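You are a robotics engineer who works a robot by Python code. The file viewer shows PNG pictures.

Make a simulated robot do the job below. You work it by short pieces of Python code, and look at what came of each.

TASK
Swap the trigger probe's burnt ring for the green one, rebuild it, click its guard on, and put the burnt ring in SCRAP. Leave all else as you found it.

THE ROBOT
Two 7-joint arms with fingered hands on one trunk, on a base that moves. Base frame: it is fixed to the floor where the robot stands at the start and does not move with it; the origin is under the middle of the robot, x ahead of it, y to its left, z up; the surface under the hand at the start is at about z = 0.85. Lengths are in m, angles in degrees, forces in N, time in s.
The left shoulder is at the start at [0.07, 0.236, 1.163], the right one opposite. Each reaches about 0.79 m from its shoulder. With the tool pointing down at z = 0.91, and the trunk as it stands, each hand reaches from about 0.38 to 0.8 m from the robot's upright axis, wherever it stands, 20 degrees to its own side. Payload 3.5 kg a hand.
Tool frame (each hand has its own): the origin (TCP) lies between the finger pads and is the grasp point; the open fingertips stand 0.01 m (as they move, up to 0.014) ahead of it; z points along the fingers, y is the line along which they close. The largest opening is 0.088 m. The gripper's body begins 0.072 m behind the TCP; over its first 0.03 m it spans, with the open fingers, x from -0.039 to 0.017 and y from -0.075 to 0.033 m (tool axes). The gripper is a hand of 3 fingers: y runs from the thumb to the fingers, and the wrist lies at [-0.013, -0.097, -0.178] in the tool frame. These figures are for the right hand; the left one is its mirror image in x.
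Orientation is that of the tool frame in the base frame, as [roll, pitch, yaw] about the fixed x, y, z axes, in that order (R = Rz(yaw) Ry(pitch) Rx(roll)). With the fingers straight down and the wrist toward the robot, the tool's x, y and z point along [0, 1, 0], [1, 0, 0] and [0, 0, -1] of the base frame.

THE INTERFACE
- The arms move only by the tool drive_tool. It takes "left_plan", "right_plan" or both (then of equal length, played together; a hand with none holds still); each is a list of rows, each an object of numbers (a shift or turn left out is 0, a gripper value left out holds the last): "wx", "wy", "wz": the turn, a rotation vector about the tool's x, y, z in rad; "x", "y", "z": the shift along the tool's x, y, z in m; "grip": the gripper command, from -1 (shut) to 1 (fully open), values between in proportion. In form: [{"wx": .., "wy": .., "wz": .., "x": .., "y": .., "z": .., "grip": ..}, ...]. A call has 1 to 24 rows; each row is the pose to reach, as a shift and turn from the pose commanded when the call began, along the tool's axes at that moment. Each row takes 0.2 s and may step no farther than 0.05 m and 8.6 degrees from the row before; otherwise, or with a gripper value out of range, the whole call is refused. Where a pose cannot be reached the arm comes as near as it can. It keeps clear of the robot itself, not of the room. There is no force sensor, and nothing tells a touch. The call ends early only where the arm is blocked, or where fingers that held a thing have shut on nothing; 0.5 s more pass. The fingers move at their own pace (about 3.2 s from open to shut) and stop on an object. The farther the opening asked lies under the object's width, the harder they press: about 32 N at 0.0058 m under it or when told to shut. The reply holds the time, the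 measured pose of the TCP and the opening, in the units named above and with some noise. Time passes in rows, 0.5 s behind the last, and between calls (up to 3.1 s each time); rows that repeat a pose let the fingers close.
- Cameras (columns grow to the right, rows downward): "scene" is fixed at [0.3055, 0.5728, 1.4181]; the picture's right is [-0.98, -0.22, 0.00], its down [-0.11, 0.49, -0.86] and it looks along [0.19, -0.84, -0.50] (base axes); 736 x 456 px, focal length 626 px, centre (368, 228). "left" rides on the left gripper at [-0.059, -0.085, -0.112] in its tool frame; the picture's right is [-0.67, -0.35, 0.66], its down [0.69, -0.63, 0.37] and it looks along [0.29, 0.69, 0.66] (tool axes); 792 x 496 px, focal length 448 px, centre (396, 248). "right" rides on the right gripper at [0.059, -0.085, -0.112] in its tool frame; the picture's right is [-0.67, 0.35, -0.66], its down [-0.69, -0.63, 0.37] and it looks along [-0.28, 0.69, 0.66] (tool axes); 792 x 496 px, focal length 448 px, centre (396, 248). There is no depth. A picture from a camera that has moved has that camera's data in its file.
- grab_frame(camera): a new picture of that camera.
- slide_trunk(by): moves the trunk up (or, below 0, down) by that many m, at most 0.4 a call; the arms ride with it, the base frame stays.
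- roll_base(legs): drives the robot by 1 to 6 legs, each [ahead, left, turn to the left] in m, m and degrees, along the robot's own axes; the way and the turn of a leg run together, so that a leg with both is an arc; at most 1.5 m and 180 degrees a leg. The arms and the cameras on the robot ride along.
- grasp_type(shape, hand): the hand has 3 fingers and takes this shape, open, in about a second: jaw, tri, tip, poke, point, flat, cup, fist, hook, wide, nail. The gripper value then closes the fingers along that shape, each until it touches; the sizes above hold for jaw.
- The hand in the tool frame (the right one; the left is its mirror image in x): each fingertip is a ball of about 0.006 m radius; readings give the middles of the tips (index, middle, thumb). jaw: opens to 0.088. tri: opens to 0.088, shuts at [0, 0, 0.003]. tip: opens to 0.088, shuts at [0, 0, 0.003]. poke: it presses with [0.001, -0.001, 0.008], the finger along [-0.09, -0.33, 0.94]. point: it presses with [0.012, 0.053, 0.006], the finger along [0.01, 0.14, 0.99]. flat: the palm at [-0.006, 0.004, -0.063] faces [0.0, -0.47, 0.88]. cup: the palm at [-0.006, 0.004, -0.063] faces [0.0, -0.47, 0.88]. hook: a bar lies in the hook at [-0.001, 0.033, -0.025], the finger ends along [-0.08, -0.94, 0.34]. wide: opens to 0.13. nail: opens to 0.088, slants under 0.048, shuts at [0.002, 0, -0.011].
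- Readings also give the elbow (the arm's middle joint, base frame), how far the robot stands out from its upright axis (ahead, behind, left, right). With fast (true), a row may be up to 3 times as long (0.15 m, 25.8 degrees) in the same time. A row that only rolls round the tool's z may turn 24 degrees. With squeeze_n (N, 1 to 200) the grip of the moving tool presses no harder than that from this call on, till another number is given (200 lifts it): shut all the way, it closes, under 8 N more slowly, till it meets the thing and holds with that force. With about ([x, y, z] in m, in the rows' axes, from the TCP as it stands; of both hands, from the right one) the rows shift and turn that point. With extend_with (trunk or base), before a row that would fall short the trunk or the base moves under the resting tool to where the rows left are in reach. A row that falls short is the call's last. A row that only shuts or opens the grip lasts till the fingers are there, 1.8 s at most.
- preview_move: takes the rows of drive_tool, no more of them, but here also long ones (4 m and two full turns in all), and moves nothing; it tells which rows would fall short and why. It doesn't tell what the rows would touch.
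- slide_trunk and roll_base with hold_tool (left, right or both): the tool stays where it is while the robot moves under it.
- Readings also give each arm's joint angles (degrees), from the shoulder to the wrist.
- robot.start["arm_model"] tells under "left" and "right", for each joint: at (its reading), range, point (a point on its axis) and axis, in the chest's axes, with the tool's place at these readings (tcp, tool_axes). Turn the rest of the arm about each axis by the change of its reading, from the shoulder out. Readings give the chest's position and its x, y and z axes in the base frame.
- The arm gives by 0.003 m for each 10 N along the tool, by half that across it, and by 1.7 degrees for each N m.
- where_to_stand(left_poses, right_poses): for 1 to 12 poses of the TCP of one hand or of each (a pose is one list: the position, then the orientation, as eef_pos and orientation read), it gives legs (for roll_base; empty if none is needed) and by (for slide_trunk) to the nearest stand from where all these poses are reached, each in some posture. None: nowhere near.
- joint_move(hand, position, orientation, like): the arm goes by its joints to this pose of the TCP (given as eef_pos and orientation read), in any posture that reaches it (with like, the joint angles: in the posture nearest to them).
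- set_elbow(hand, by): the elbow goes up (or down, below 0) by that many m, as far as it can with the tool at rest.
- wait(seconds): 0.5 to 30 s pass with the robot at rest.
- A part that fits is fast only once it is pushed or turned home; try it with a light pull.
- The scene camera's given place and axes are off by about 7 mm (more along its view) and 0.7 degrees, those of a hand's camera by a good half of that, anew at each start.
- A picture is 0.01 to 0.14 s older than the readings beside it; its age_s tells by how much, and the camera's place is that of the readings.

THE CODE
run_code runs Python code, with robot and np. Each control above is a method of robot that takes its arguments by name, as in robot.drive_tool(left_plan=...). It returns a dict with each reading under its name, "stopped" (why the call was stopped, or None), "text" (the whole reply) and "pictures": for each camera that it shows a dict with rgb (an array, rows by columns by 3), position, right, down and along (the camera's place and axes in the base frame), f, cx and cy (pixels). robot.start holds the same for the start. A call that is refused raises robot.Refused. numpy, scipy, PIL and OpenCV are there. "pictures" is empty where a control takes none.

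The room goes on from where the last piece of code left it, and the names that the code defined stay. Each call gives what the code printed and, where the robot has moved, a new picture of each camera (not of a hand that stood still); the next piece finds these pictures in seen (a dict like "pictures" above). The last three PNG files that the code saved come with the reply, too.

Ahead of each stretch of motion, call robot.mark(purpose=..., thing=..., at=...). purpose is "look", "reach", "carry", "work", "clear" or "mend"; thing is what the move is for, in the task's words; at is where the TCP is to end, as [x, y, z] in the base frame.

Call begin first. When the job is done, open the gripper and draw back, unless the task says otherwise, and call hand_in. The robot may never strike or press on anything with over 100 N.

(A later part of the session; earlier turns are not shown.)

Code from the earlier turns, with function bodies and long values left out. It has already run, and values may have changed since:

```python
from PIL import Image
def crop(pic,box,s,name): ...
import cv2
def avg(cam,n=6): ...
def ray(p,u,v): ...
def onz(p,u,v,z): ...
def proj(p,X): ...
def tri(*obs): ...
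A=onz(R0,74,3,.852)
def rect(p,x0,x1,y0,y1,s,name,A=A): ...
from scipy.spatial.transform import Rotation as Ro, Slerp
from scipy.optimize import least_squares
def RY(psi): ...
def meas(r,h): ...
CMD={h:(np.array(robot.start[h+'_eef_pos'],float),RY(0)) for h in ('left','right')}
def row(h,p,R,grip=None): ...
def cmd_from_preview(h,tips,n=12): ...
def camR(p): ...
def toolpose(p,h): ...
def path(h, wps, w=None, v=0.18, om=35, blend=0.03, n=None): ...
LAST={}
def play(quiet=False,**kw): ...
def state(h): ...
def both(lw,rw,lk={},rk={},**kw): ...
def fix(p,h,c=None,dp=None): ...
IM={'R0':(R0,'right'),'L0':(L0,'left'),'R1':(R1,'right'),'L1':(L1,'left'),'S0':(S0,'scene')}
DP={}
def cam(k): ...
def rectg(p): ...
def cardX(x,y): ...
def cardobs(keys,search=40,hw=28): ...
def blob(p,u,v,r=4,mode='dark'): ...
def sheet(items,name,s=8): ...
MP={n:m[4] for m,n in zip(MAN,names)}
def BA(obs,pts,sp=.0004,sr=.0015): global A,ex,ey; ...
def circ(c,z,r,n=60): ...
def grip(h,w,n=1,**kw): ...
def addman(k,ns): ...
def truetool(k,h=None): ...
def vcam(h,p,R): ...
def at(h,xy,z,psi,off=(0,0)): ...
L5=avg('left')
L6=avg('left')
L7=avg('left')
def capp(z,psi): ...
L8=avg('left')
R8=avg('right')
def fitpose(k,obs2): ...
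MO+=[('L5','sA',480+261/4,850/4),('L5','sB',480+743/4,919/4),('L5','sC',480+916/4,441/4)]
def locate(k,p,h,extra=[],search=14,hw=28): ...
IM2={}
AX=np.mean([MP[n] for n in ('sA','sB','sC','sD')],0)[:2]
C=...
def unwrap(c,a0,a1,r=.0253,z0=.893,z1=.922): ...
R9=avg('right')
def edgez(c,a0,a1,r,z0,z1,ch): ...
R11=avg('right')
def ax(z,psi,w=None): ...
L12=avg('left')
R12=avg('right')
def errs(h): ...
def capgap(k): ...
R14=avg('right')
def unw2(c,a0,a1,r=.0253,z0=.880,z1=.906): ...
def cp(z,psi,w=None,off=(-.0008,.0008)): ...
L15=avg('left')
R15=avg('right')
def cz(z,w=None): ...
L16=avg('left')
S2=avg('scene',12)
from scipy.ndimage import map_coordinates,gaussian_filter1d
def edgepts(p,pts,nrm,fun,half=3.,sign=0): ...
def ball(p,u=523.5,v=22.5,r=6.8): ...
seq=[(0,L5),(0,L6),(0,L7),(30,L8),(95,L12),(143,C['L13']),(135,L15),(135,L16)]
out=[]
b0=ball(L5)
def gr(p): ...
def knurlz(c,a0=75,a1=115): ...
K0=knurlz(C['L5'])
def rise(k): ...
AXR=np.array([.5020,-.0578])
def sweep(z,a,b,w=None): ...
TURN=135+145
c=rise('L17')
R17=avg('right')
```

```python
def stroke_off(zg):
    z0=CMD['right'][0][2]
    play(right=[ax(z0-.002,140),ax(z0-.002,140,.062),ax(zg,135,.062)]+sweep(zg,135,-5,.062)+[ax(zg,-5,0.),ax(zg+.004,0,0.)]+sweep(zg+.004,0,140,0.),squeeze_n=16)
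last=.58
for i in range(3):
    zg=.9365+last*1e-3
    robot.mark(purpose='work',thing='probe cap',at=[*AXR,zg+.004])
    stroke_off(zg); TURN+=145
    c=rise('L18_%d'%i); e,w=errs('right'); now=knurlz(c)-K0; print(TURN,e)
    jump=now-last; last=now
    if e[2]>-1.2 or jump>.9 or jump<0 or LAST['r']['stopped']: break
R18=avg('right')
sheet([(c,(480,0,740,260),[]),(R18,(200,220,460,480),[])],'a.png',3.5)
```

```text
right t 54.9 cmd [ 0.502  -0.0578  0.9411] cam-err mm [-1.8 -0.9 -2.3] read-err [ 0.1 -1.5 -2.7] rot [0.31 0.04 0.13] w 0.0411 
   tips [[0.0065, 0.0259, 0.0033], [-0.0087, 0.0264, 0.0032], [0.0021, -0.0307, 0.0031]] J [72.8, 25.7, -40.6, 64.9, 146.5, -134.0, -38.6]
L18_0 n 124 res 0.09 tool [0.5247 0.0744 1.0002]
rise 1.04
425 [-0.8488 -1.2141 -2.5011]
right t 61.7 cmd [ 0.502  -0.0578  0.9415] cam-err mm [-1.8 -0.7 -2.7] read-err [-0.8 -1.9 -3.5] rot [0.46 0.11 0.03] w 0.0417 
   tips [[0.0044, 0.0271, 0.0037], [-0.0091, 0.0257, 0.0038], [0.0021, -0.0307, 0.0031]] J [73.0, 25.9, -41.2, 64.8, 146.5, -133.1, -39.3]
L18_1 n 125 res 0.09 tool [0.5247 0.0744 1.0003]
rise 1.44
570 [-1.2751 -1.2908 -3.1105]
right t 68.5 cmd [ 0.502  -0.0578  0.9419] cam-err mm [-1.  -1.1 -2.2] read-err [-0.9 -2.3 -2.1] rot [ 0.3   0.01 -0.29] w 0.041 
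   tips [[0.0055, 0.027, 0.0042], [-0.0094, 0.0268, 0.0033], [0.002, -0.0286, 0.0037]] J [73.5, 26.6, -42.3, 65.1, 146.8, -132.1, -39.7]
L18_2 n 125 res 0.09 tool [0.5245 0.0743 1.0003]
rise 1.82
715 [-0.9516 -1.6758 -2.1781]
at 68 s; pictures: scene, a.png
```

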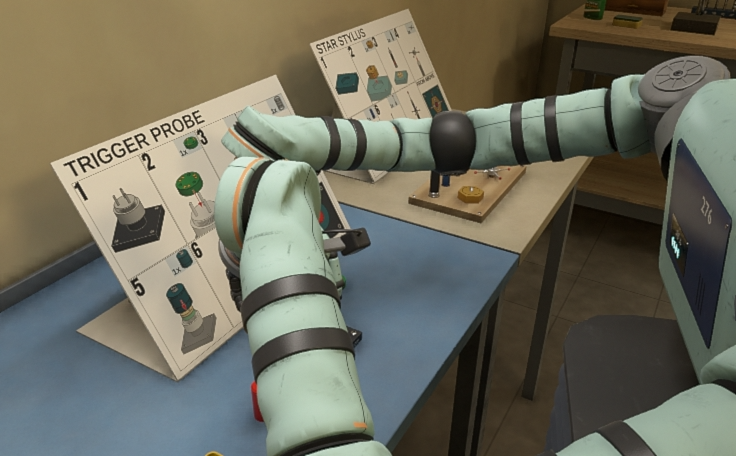

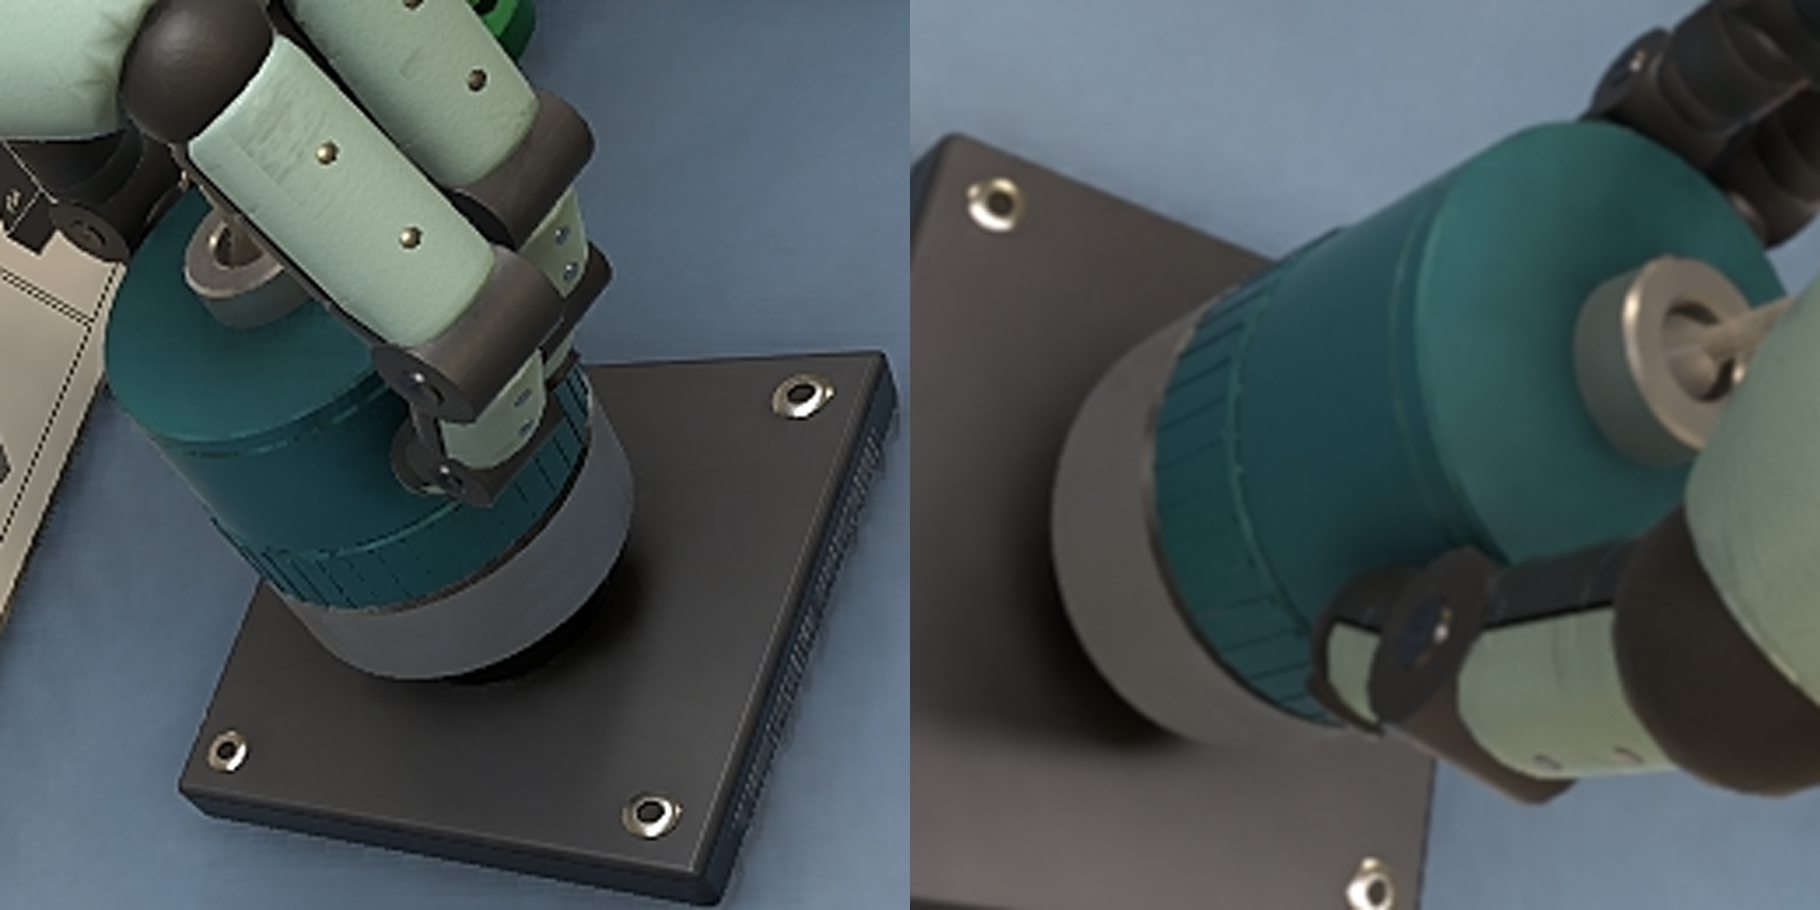

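```python
for i in range(5):
    zg=.9365+last*1e-3
    robot.mark(purpose='work',thing='probe cap',at=[*AXR,zg+.004])
    stroke_off(zg); TURN+=145
    c=rise('L19_%d'%i); e,w=errs('right'); now=knurlz(c)-K0; print(TURN,e)
    jump=now-last; last=now
    if e[2]>-1.2 or jump>.9 or jump<0 or LAST['r']['stopped']: break
R19=avg('right')
sheet([(c,(480,0,740,260),[]),(R19,(200,220,460,480),[])],'a.png',3.5)
```

```text
right t 75.5 cmd [ 0.502  -0.0578  0.9423] cam-err mm [-1.2 -1.5 -1.5] read-err [-0.5 -2.1 -2.3] rot [0.51 0.   0.19] w 0.0404 
   tips [[0.0049, 0.0268, 0.0039], [-0.0086, 0.0279, 0.0042], [0.003, -0.0287, 0.0026]] J [73.7, 26.7, -42.5, 65.1, 147.1, -131.9, -40.2]
L19_0 n 126 res 0.08 tool [0.5249 0.0742 1.0001]
rise 2.16
860 [-0.8667 -1.7785 -1.919 ]
right t 82.5 cmd [ 0.502  -0.0578  0.9427] cam-err mm [-0.4 -1.4 -0.8] read-err [-0.4 -1.7 -1.8] rot [0.3 0.1 0. ] w 0.0404 
   tips [[0.0058, 0.0274, 0.003], [-0.0082, 0.0273, 0.0036], [0.0021, -0.0306, 0.0034]] J [74.4, 27.4, -44.4, 64.9, 147.4, -130.1, -41.4]
L19_1 n 125 res 0.09 tool [0.5245 0.0743 1.0003]
rise 2.64
1005 [-0.3953 -1.5445 -1.2767]
right t 89.6 cmd [ 0.502  -0.0578  0.9431] cam-err mm [-0.2 -0.2 -0.4] read-err [ 1.2 -1.8  0.7] rot [ 0.31 -0.06 -0.25] w 0.0404 
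   tips [[0.006, 0.0269, 0.0031], [-0.0085, 0.0287, 0.0038], [0.0009, -0.0281, 0.0031]] J [74.7, 27.6, -44.5, 65.2, 147.6, -129.8, -41.2]
L19_2 n 126 res 0.08 tool [0.525  0.0751 1.0001]
rise 1.24
1150 [ 0.48   -1.0236  0.1163]
at 90 s; pictures: scene, right, a.png
```

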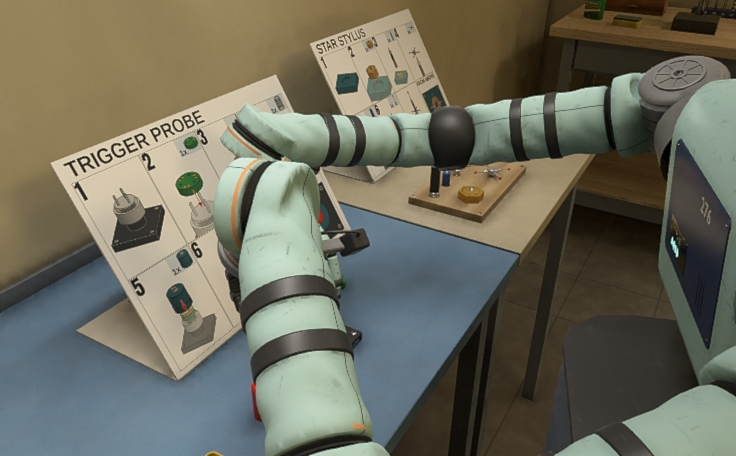

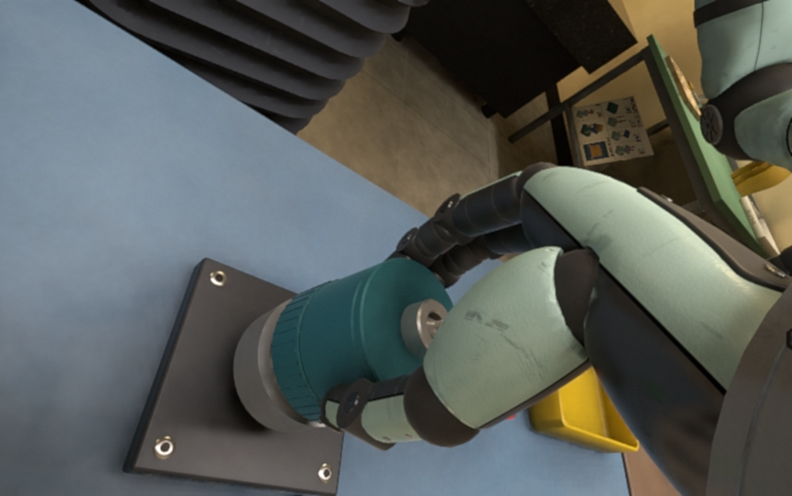

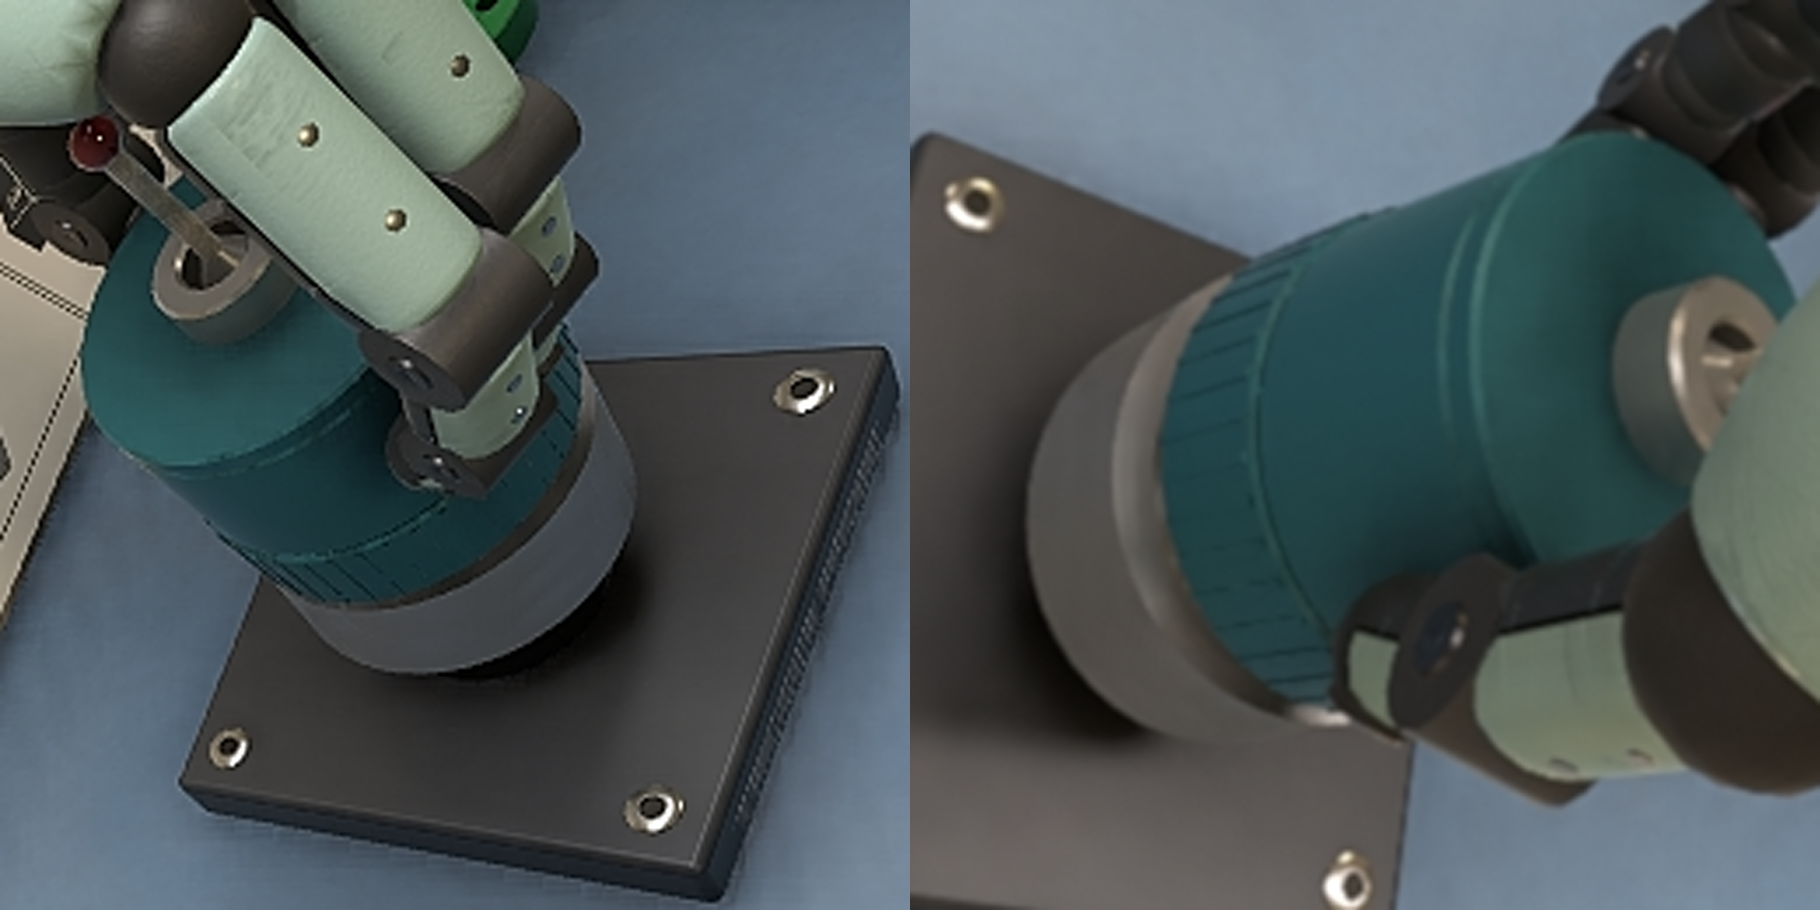

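```python
cL=C['L19_2']
def screws(p,h,ns,r=None):
    out=[]
    for n,uv in ns.items(): out.append((MP[n],np.array(uv)))
    return out
cR=C['R19']=locate('R19',R19,'right',extra=screws(R19,'right',{'sB':(200+(972-910)/3.5,220+201/3.5),'sC':(164,446),'sD':(200+(1348-910)/3.5,220+884/3.5)}))
def axR(t): return Ro.from_rotvec([-t[1],t[0],0]).as_matrix()   # lean toward (t0,t1)
def ring3(c,t,h,r,a):
    a=np.radians(np.asarray(a,float)); return np.array(c)+np.c_[r*np.cos(a),r*np.sin(a),h+0*a]@axR(t).T
def fitrings(x0,specs,halves=(4,3,2,1.5),free=None,prior=None):
    # specs: (cam, h, r, angles, fun, sign); x = centre(3), lean(2)
    x=np.array(x0,float)
    for half in halves:
        E=[]
        for c,h,r,a,fun,sg in specs:
            a=np.asarray(a,float);q=proj(c,ring3(x[:3],x[3:5],h,r,a));t=proj(c,ring3(x[:3],x[3:5],h,r,a+.5))-q
            n=np.c_[t[:,1],-t[:,0]];n/=np.linalg.norm(n,axis=1)[:,None]
            n*=np.sign(((proj(c,ring3(x[:3],x[3:5],h,r*1.05,a))-q)*n).sum(1))[:,None]
            E.append((edgepts(c,q,n,fun,half,sg),n))
        def f(y):
            res=[((proj(s[0],ring3(y[:3],y[3:5],s[1],s[2],s[3]))-e)*n).sum(1) for s,(e,n) in zip(specs,E)]
            if prior is not None: res.append((y-np.array(x0))/np.array(prior)*.3)
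            return np.concatenate(res)
        s=least_squares(f,x,loss='soft_l1',f_scale=.4,x_scale=[1e-3]*3+[.02]*2);x=s.x
    print('fit',x[:3],'lean deg',np.round(np.degrees(x[3:5]),1),'res %.2f'%np.median(np.abs(s.fun))); return x
top,_=tri((cL,480+212/3.5,262/3.5),(cR,200+(1735-910)/3.5,220+365/3.5)); print('collar top',top,_)
print('ball',onz(cL,480+94/3.5,141/3.5,.988), 'was',onz(cam('L5'),*b0,.988))
def draw(items,x,prof,name='a.png',s=5):
    sheet([(c,b,[proj(c,ring3(x[:3],x[3:5],h,r,np.arange(0,360,5))) for h,r in prof]) for c,b in items],name,s)
CAPPROF=[(0,.0247),(.0065,.009),(-.031,.0252),(-.0465,.0252)]
t0=(top[:2]-AX)/.05; x=np.r_[top-.0065*axR(t0)[:,2],t0]; print(x)
draw([(cL,(490,10,680,210)),(cR,(225,240,465,450))],x,CAPPROF,s=4.5)
draw([(cam('L5'),(490,10,680,210)),(cam('R5'),(225,240,465,450))],np.r_[AX,.9495,0,0],CAPPROF,'b.png',s=4.5)
```

```text
R19 n 3 res 0.13 tool [ 0.5009 -0.0556  0.9448]
collar top [ 0.5109 -0.0594  0.9584] [0.0028429703094551635, 0.0028429703094552034]
ball [ 0.5087 -0.0519  0.988 ] was [ 0.5014 -0.057   0.988 ]
[ 0.5098 -0.0592  0.952   0.1794 -0.0272]
at 90 s; pictures: a.png, b.png
```

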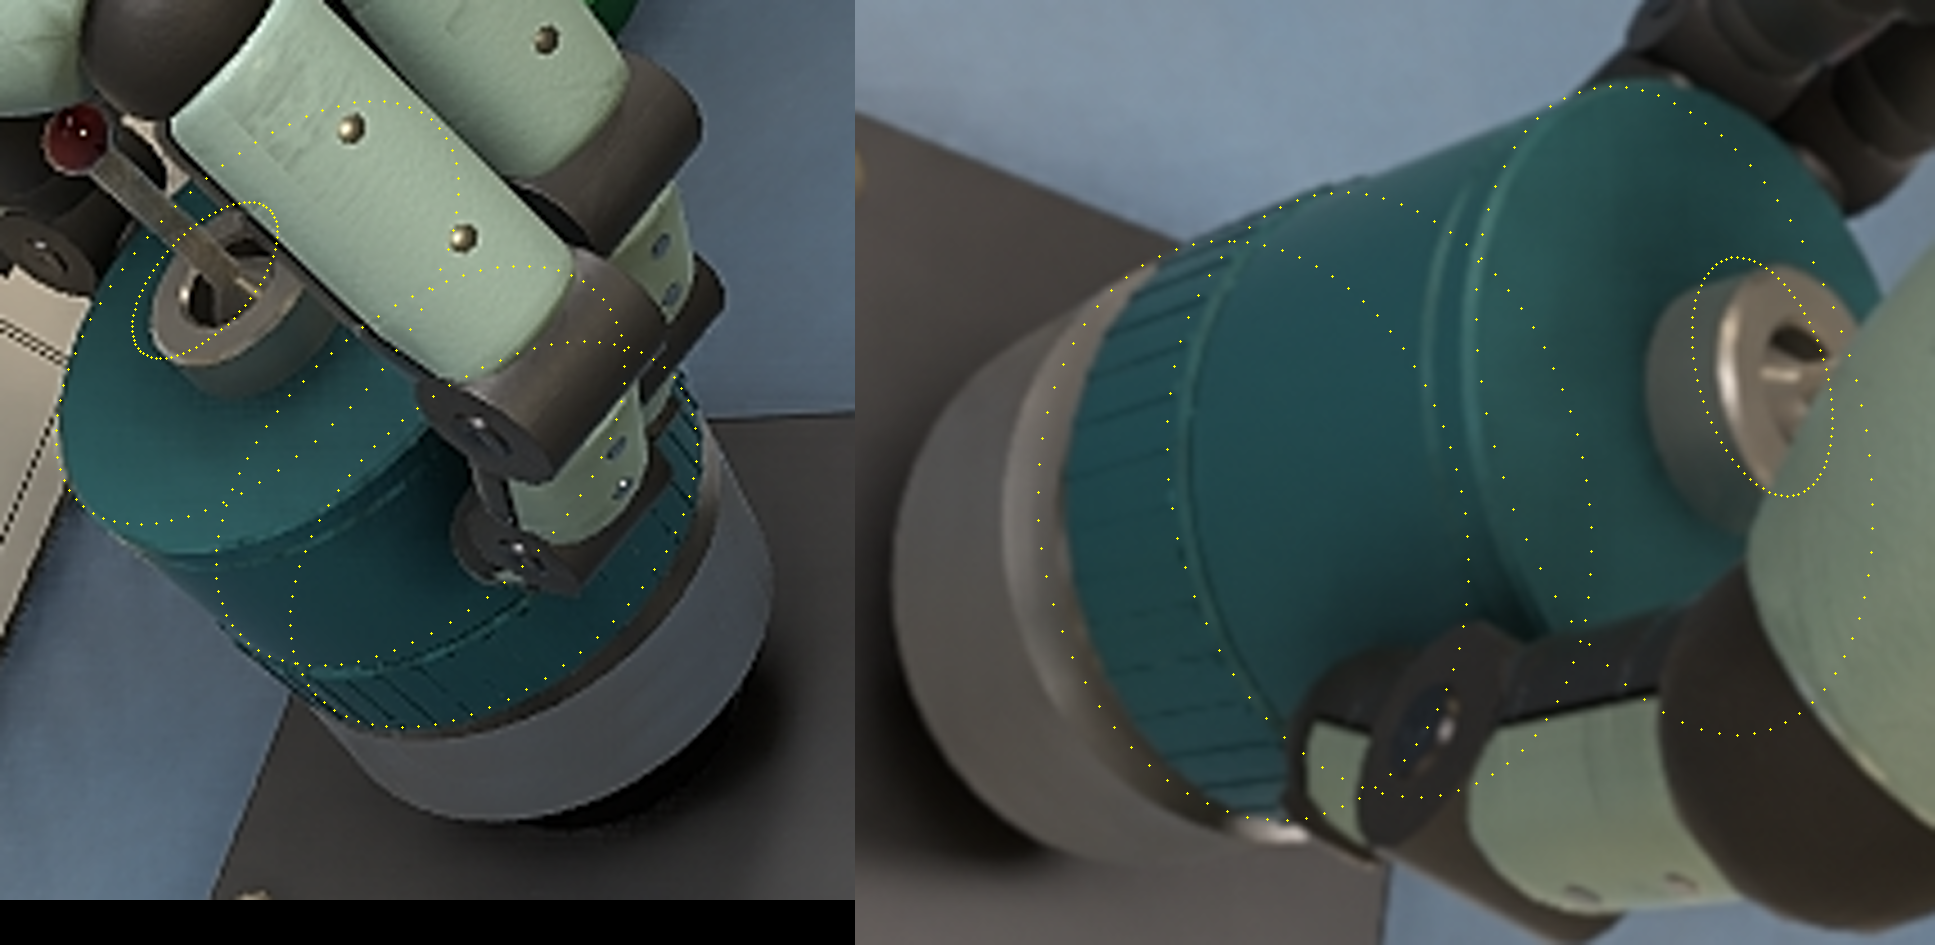

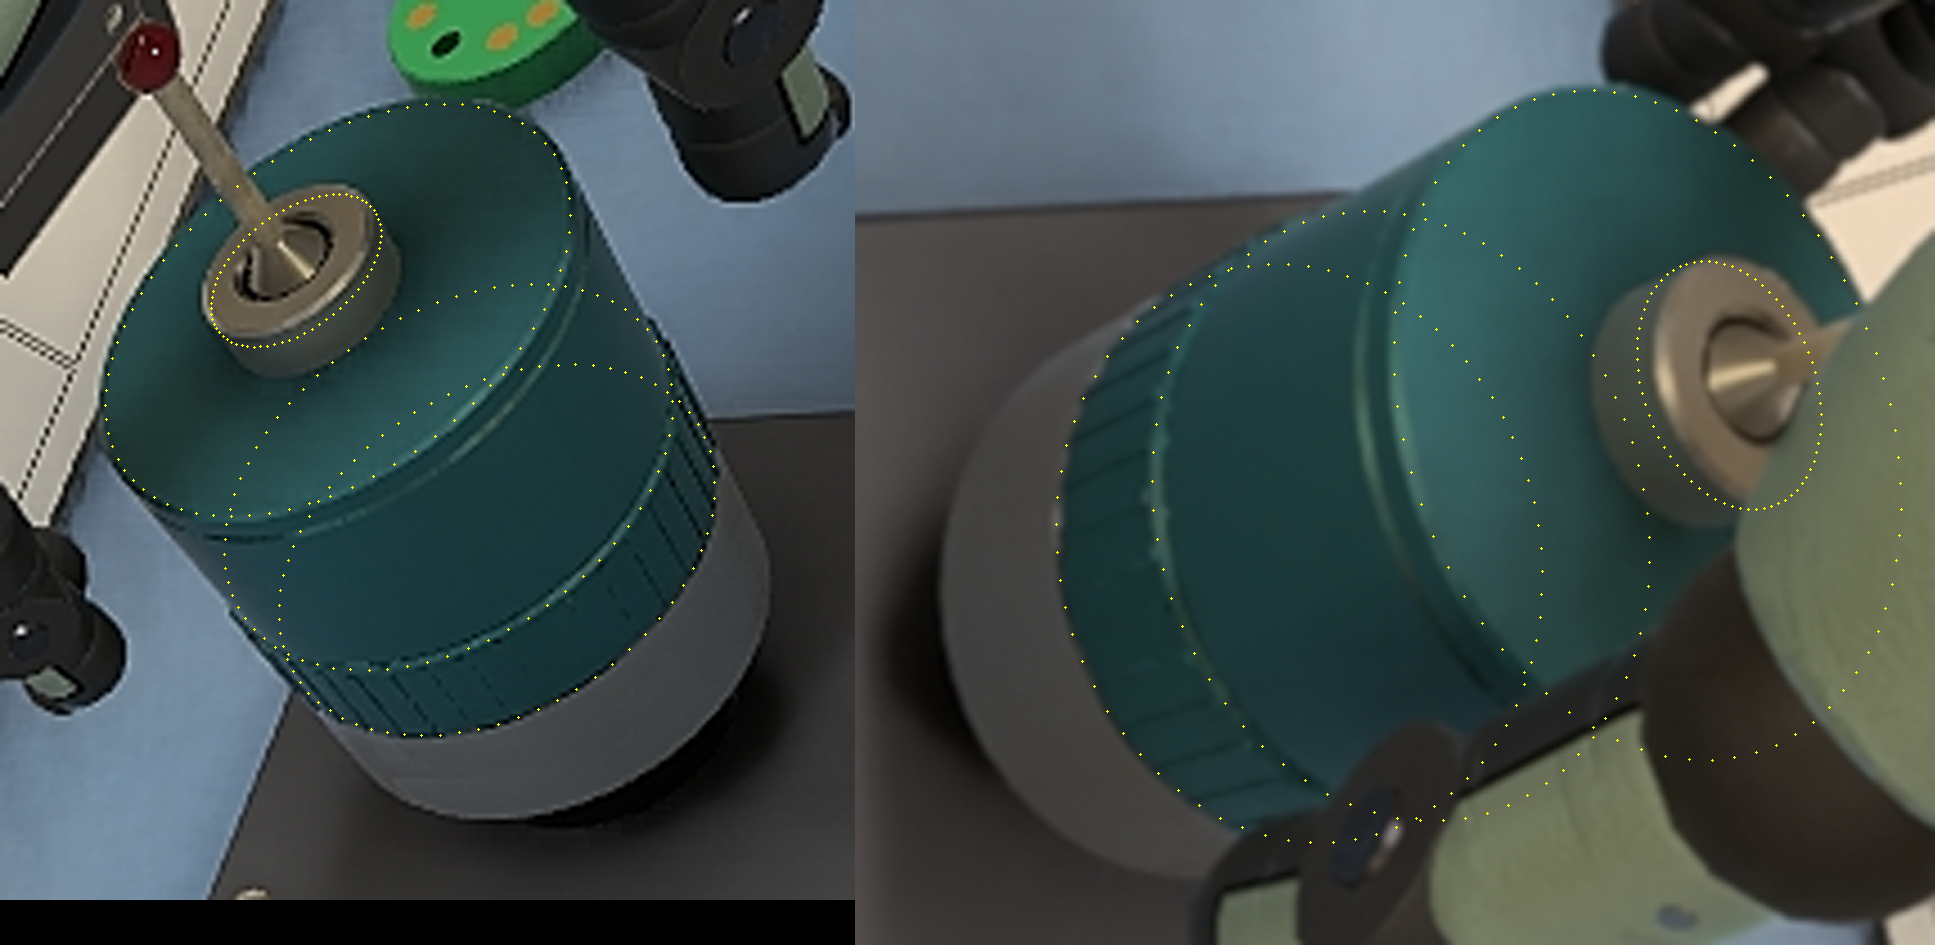

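```python
def screwpx(c,n):
    X=MP[n]; s=np.arange(-.009,.009,.0001); G=np.stack(np.broadcast_arrays(X[0]+s[None],X[1]+s[:,None],X[2]),-1)
    uv=proj(c,G).astype(np.float32)-.5
    if uv[...,0].min()<0 or uv[...,1].min()<0 or uv[90,90,0]>783 or uv[90,90,1]>487: return None
    g=cv2.remap(np.log(c['rgb'].astype(np.float32).mean(2)+20),uv[...,0],uv[...,1],cv2.INTER_CUBIC,borderMode=cv2.BORDER_REPLICATE)
    g=cv2.GaussianBlur(g,(0,0),2);gy,gx=np.gradient(g);m=np.hypot(gx,gy)+.02;gx/=m;gy/=m
    yy,xx=np.mgrid[-25:26,-25:26];rr=np.hypot(xx,yy)+1e-6;k=np.exp(-((rr-17)/2.5)**2);k/=k.sum()
    sc=cv2.filter2D(gx,-1,(k*xx/rr).astype(np.float32))+cv2.filter2D(gy,-1,(k*yy/rr).astype(np.float32))
    sc=sc[45:135,45:135];j,i=np.unravel_index(np.argmax(sc),sc.shape)
    return proj(c,G[j+45,i+45]) if sc.max()>.62 else None
IM.update({'R8':(R8,'right'),'R9':(R9,'right'),'R12':(R12,'right'),'R14':(R14,'right'),'R15':(R15,'right'),'R17':(R17,'right'),'R18':(R18,'right'),'R19':(R19,'right'),'R11':(R11,'right')})
MO=[o for o in MO if o[1][0]!='s' or o[0]=='S0']
items=[]
for k in IM:
    if k=='S0': continue
    for n in ('sA','sB','sC','sD'):
        uv=screwpx(cam(k),n)
        if uv is not None: MO.append((k,n,*uv)); items.append((IM[k][0],(int(uv[0])-8,int(uv[1])-8,int(uv[0])+8,int(uv[1])+8),[uv]))
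print(len(items)); sheet(items,'b.png',3)
obs,pts=cardobs(['R0','L0','R1','L1','S0','L2','L3','L4','R4','L5','R5','R8','R12','R15'],search=14)
BA(obs+MO,{**pts,**MP},sp=.0007,sr=.0015)
REF={k:rectg(cam(k)) for k in ('R1','L1','L5','L2','R0')}
REFP=[(o[0],pts[o[1]]) for o in obs if o[0] in REF]
AX=np.mean([MP[n] for n in ('sA','sB','sC','sD')],0)[:2]; print(AX)
def loc(k,p,h):
    c=fix(p,h); ex_=[(MP[n],screwpx(c,n)) for n in ('sA','sB','sC','sD')]
    C[k]=locate(k,p,h,extra=[e for e in ex_ if e[1] is not None]); return C[k]
teal=lambda a:(a[...,1]-a[...,0])/(a.sum(2)+30)
lum=lambda a:a[...,1]
x5=fitrings(np.r_[AX,.9495,0,0],[(cam('L5'),0,.0250,np.r_[-120:30:4],teal,-1),(cam('L5'),-.0465,.0253,np.r_[60:175:4],teal,-1),(cam('R5'),0,.025,np.r_[50:90:4],teal,-1),(cam('R5'),-.0465,.0253,np.r_[115:205:4],teal,-1)])
cL=loc('L19',IM2['L19_2'][0],'left');cR=cam('R19')
x=fitrings(np.r_[AX+[.005,.003],.952,.1,.06],[(cL,0,.0250,np.r_[-40:35:3],teal,-1),(cL,0,.0247,np.r_[60:110:3],lum,-1),(cL,-.0465,.0253,np.r_[60:175:4],teal,-1),(cR,0,.025,np.r_[125:205:4],teal,-1),(cR,0,.0247,np.r_[235:300:4],lum,-1),(cR,-.0465,.0253,np.r_[230:320:4],teal,-1)],halves=(8,6,4,3,2))
CAPPROF=[(0,.025),(.0078,.009),(-.031,.0253),(-.0465,.0253)]
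draw([(cL,(490,10,680,210)),(cR,(225,240,465,450))],x,CAPPROF,s=4.5)
print('cap foot centre',ring3(x[:3],x[3:],-.0465,0,[0]),'tool',truetool('R19')[0]); x19=x
```

```text
40
left [-0.  -0.1  2.6  2.6 -4.4 -5.2] +- [1.2 0.8 1.2 1.7 1.8 1.7]
right [-0.7 -1.  -4.7  3.2  3.9  8.7] +- [1.1 0.7 1.1 1.8 1.5 1.7]
scene [-2.2  3.4  7.7  4.6 18.2 -2. ] +- [2.1 2.1 1.9 2.2 2.7 2.2]
R0 83 med px 0.15 [ 0.9  0.3  0.2  0.  -1.1  0.7]
L0 13 med px 0.16 [-0.3  0.2 -0.3  0.7  0.6 -0.2]
R1 125 med px 0.15 [-0.7 -0.1 -0.   0.2 -0.3 -1.3]
L1 65 med px 0.09 [-0.1 -1.1 -0.2 -1.   0.5 -0.5]
S0 123 med px 0.07 [ 0.  -0.1 -0.1 -0.2  0.3 -0.4]
L2 52 med px 0.12 [ 0.2  1.   0.4 -0.3 -0.3  0.5]
L3 59 med px 0.11 [ 1.1  0.1 -1.1  0.4  0.4  1. ]
L4 22 med px 0.19 [-0.3 -0.6 -0.3  0.4  0.4 -0.7]
R4 125 med px 0.16 [-0.4 -0.6  0.2  0.7  0.2 -0.6]
L5 55 med px 0.13 [-0.7  0.1  1.4 -1.1 -1.   0.3]
R5 24 med px 0.15 [0.1 0.8 0.  0.5 0.7 0.5]
R8 4 med px 0.11 [ 0.6  0.3  0.3  0.5 -0.6 -0.9]
R9 2 med px 0.33 [-0.1  0.4 -0.3  0.1  0.4 -0.5]
R12 44 med px 0.11 [-0.6 -0.4 -0.2  0.   0.7 -1.1]
R14 3 med px 0.09 [-0.7  0.3 -0.   0.1  0.6  0.1]
R15 11 med px 0.16 [-0.1 -0.4 -0.2 -1.1 -0.   2. ]
R17 3 med px 0.06 [ 1.  -0.3  0.1 -0.2 -0.8 -0.7]
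R18 3 med px 0.17 [ 0.3 -0.8  0.1 -0.5 -0.4  0.5]
R19 3 med px 163.58 [-0. -0.  0.  0.  0. -0.]
R11 3 med px 0.18 [-0.2  0.7  0.   0.6  0.   0.8]
h0 [ 0.525  -0.1954  0.8596] [0.4 0.4 1.8]
h1 [ 0.5041 -0.201   0.8595] [0.4 0.4 1.8]
h2 [ 0.5194 -0.2163  0.8596] [0.5 0.4 1.8]
sA [ 0.5477 -0.037   0.8647] [0.4 0.4 1.7]
sB [ 0.4796 -0.014   0.8646] [0.3 0.3 1.7]
sC [ 0.4566 -0.0821  0.8646] [0.3 0.3 1.7]
sD [ 0.5248 -0.1051  0.8647] [0.3 0.3 1.8]
[ 0.5022 -0.0596]
fit [ 0.5023 -0.0596  0.9498] lean deg [ 0.6 -0.3] res 0.33
L19 n 131 res 0.07 tool [0.5252 0.0751 1.0003]
fit [ 0.5042 -0.0555  0.9554] lean deg [2.9 3.5] res 0.51
cap foot centre [[ 0.5019 -0.0583  0.909 ]] tool [ 0.5018 -0.0581  0.9427]
at 90 s; pictures: b.png, a.png
```

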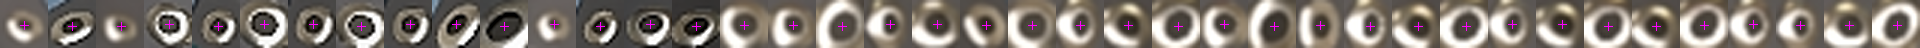

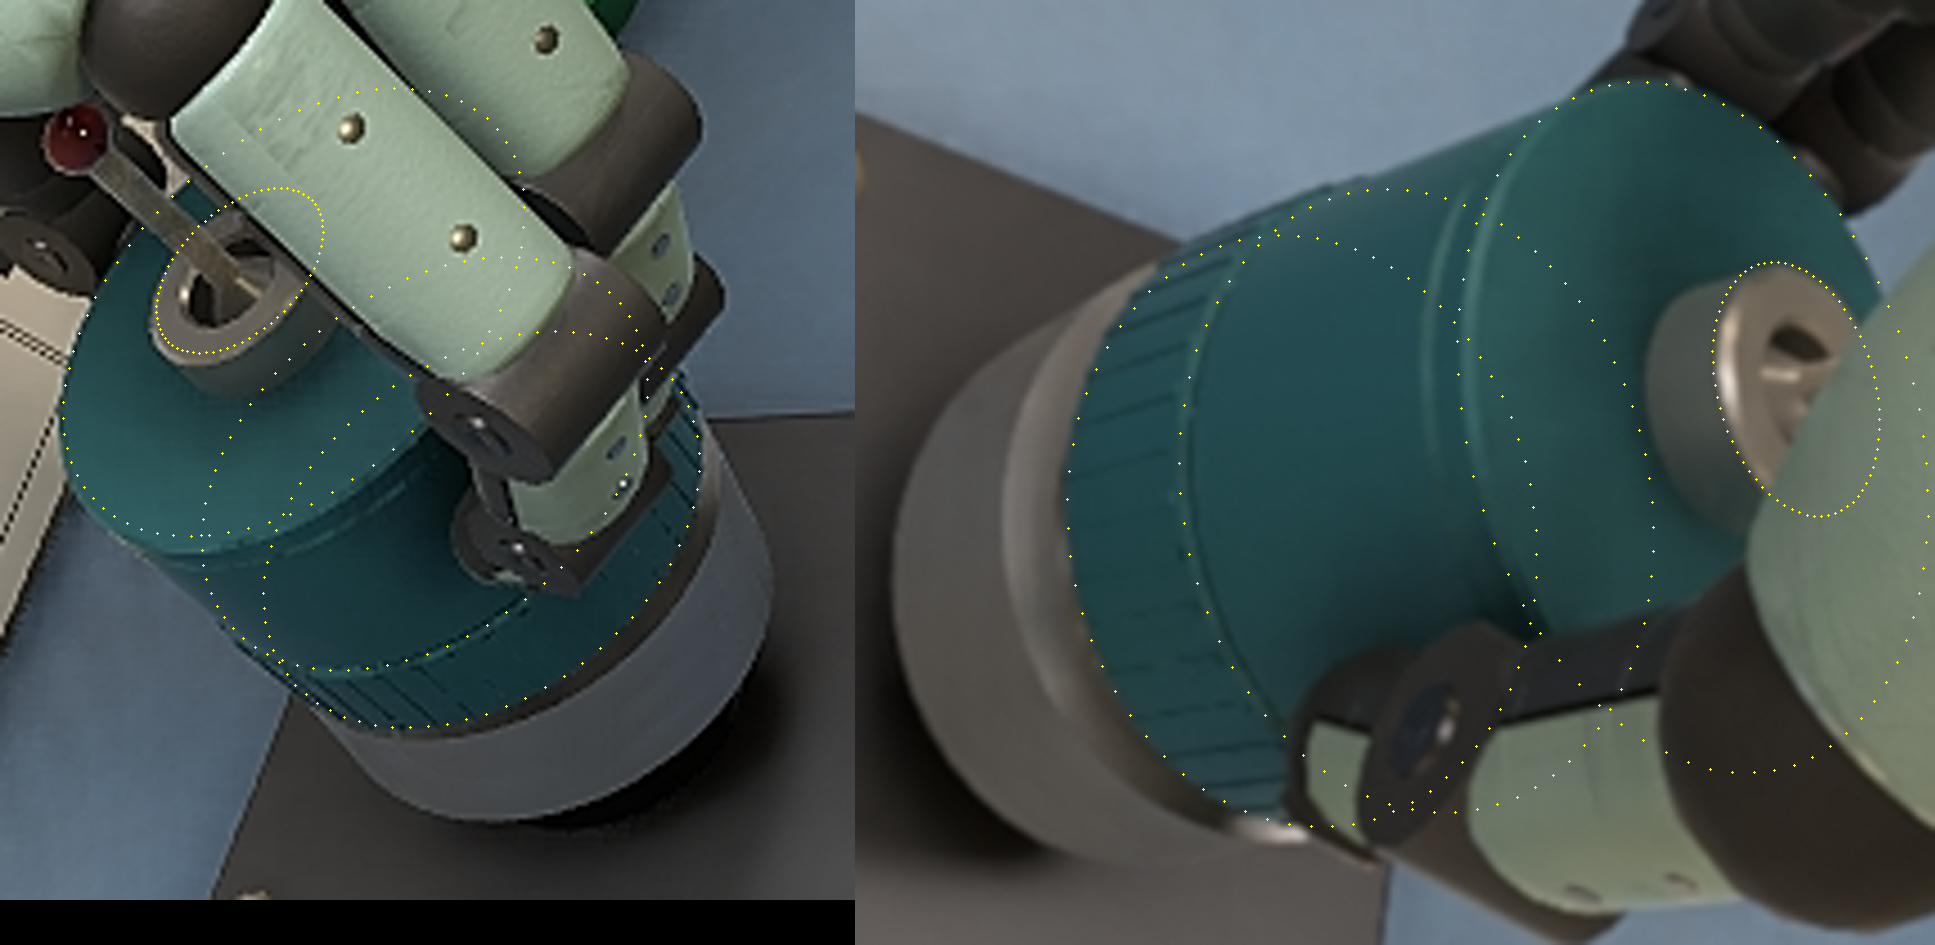

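```python
MO=[o for o in MO if o[0]!='R19']; DP.pop('R19')
for n in ('sA','sB','sC','sD'):
    uv=screwpx(cam('R19'),n)
    if uv is not None: MO.append(('R19',n,*uv))
import io,contextlib
with contextlib.redirect_stdout(io.StringIO()) as so: BA(obs+MO,{**pts,**MP},sp=.0007,sr=.0015)
print('\n'.join(l for l in so.getvalue().split('\n') if l[:3] in('R19','lef','rig') or l[:1] in 'hs'))
REF={k:rectg(cam(k)) for k in ('R1','L1','L5','L2','R0')}
AX=np.mean([MP[n] for n in ('sA','sB','sC','sD')],0)[:2]; print(AX)
cL=loc('L19',IM2['L19_2'][0],'left');cR=cam('R19')
x=fitrings(np.r_[AX+[.004,.005],.953,.08,.09],[(cL,0,.0250,np.r_[-30:35:3],teal,-1),(cL,-.0004,.025,np.r_[60:110:3],lum,-1),(cL,-.0465,.0253,np.r_[60:105:3],teal,-1),(cR,0,.025,np.r_[125:205:4],teal,-1),(cR,-.0004,.025,np.r_[235:300:4],lum,-1),(cR,-.0465,.0253,np.r_[230:320:4],teal,-1)],halves=(5,3,2,2,1.5))
draw([(cL,(490,10,680,210)),(cR,(225,240,465,450))],x,CAPPROF,s=4.5)
print('cap foot centre',ring3(x[:3],x[3:],-.0465,0,[0]),'tool',truetool('R19')[0]); x19=x
print('ball',onz(cL,480+94/3.5,141/3.5,.988), onz(cL,480+94/3.5,141/3.5,.990),'was',onz(cam('L5'),*b0,.988))
```

```text
left [ 0.  -0.1  2.6  2.7 -4.4 -5.2] +- [1.2 0.8 1.2 1.7 1.8 1.7]
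right [-0.7 -1.  -4.8  3.1  3.8  8.7] +- [1.1 0.7 1.1 1.8 1.5 1.7]
scene [-2.2  3.6  7.8  4.8 18.3 -1.9] +- [2.1 2.1 1.9 2.2 2.7 2.2]
R19 3 med px 0.18 [ 0.4 -0.1  0.1 -0.1 -0.1 -0.8]
h0 [ 0.5249 -0.1954  0.8596] [0.4 0.4 1.8]
h1 [ 0.5041 -0.201   0.8595] [0.4 0.4 1.8]
h2 [ 0.5193 -0.2163  0.8596] [0.5 0.4 1.8]
sA [ 0.5476 -0.037   0.8647] [0.3 0.4 1.7]
sB [ 0.4795 -0.014   0.8646] [0.3 0.3 1.7]
sC [ 0.4565 -0.0821  0.8646] [0.3 0.3 1.7]
sD [ 0.5247 -0.1051  0.8647] [0.3 0.3 1.8]

[ 0.5021 -0.0596]
L19 n 131 res 0.07 tool [0.5252 0.0751 1.0004]
fit [ 0.5048 -0.0549  0.9549] lean deg [3.5 4.5] res 0.34
cap foot centre [[ 0.5019 -0.0586  0.9086]] tool [ 0.5022 -0.0582  0.9428]
ball [ 0.5087 -0.0533  0.988 ] [ 0.5074 -0.0507  0.99  ] was [ 0.5013 -0.0583  0.988 ]
at 90 s; pictures: a.png
```

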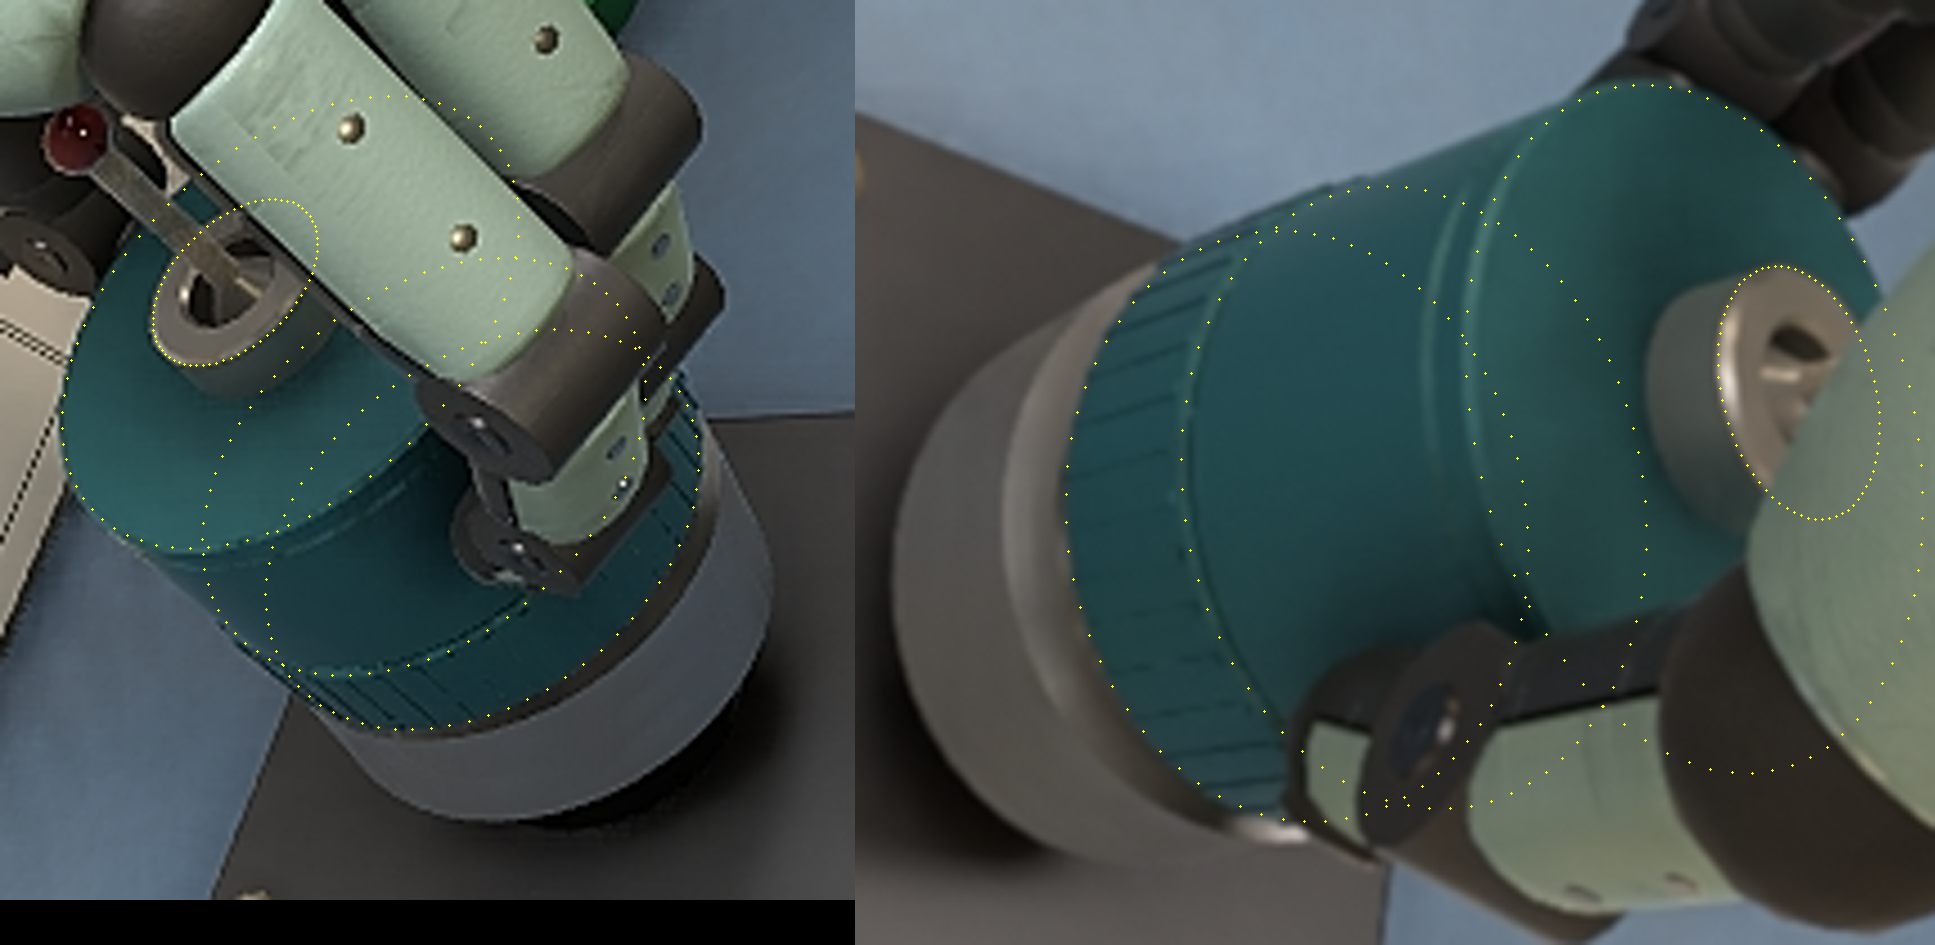

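```python
def retarget(h,piv,lean,dest,yaw=0):
    # rigid move of the commanded pose: the held part's point piv goes to dest, its lean is removed, then yawed
    Q=Ro.from_euler('z',yaw,degrees=True).as_matrix()@axR(lean).T
    p,R=CMD[h]; return np.array(dest)+Q@(p-piv),Q@R
foot=ring3(x19[:3],x19[3:],-.0465,0,[0])[0]
p1,Rr=retarget('right',foot,x19[3:],[*AX,.910])
robot.mark(purpose='carry',thing='probe cap',at=(p1+[0,0,.008]).tolist())
r=play(right=path('right',[(p1,Rr),(p1+[0,0,.008],None)],v=.02,om=10,blend=.002))
def look(k):
    return loc('L'+k,avg('left'),'left'),loc('R'+k,avg('right'),'right')
cL,cR=look('20')
def capfit(x0,cL,cR): return fitrings(x0,[(cL,0,.0250,np.r_[-30:35:3],teal,-1),(cL,-.0004,.025,np.r_[60:110:3],lum,-1),(cL,-.0465,.0253,np.r_[60:105:3],teal,-1),(cR,0,.025,np.r_[125:205:4],teal,-1),(cR,-.0004,.025,np.r_[235:300:4],lum,-1),(cR,-.0465,.0253,np.r_[230:320:4],teal,-1)],halves=(5,3,2,2,1.5))
x20=capfit(np.r_[AX,.9645,0,0],cL,cR)
draw([(cL,(480,0,680,210)),(cR,(225,240,465,450))],x20,CAPPROF,s=4.5)
```

```text
right t 91.2 cmd [ 0.5001 -0.0615  0.9524] cam-err mm [1.6 1.  0.5] read-err [-0.1  1.8 -0.4] rot [ 0.18 -0.03 -0.05] w 0.0404 
   tips [[0.006, 0.0269, 0.0031], [-0.0086, 0.0294, 0.0031], [0.0009, -0.0281, 0.0031]] J [71.6, 29.9, -40.5, 71.7, 144.9, -126.8, -43.4]
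L20 n 143 res 0.08 tool [0.525  0.0757 1.0003]
R20 n 3 res 0.03 tool [ 0.4999 -0.0603  0.9525]
fit [ 0.5011 -0.0582  0.9648] lean deg [-2.2 -2.4] res 0.39
at 91 s; pictures: scene, right, a.png
```

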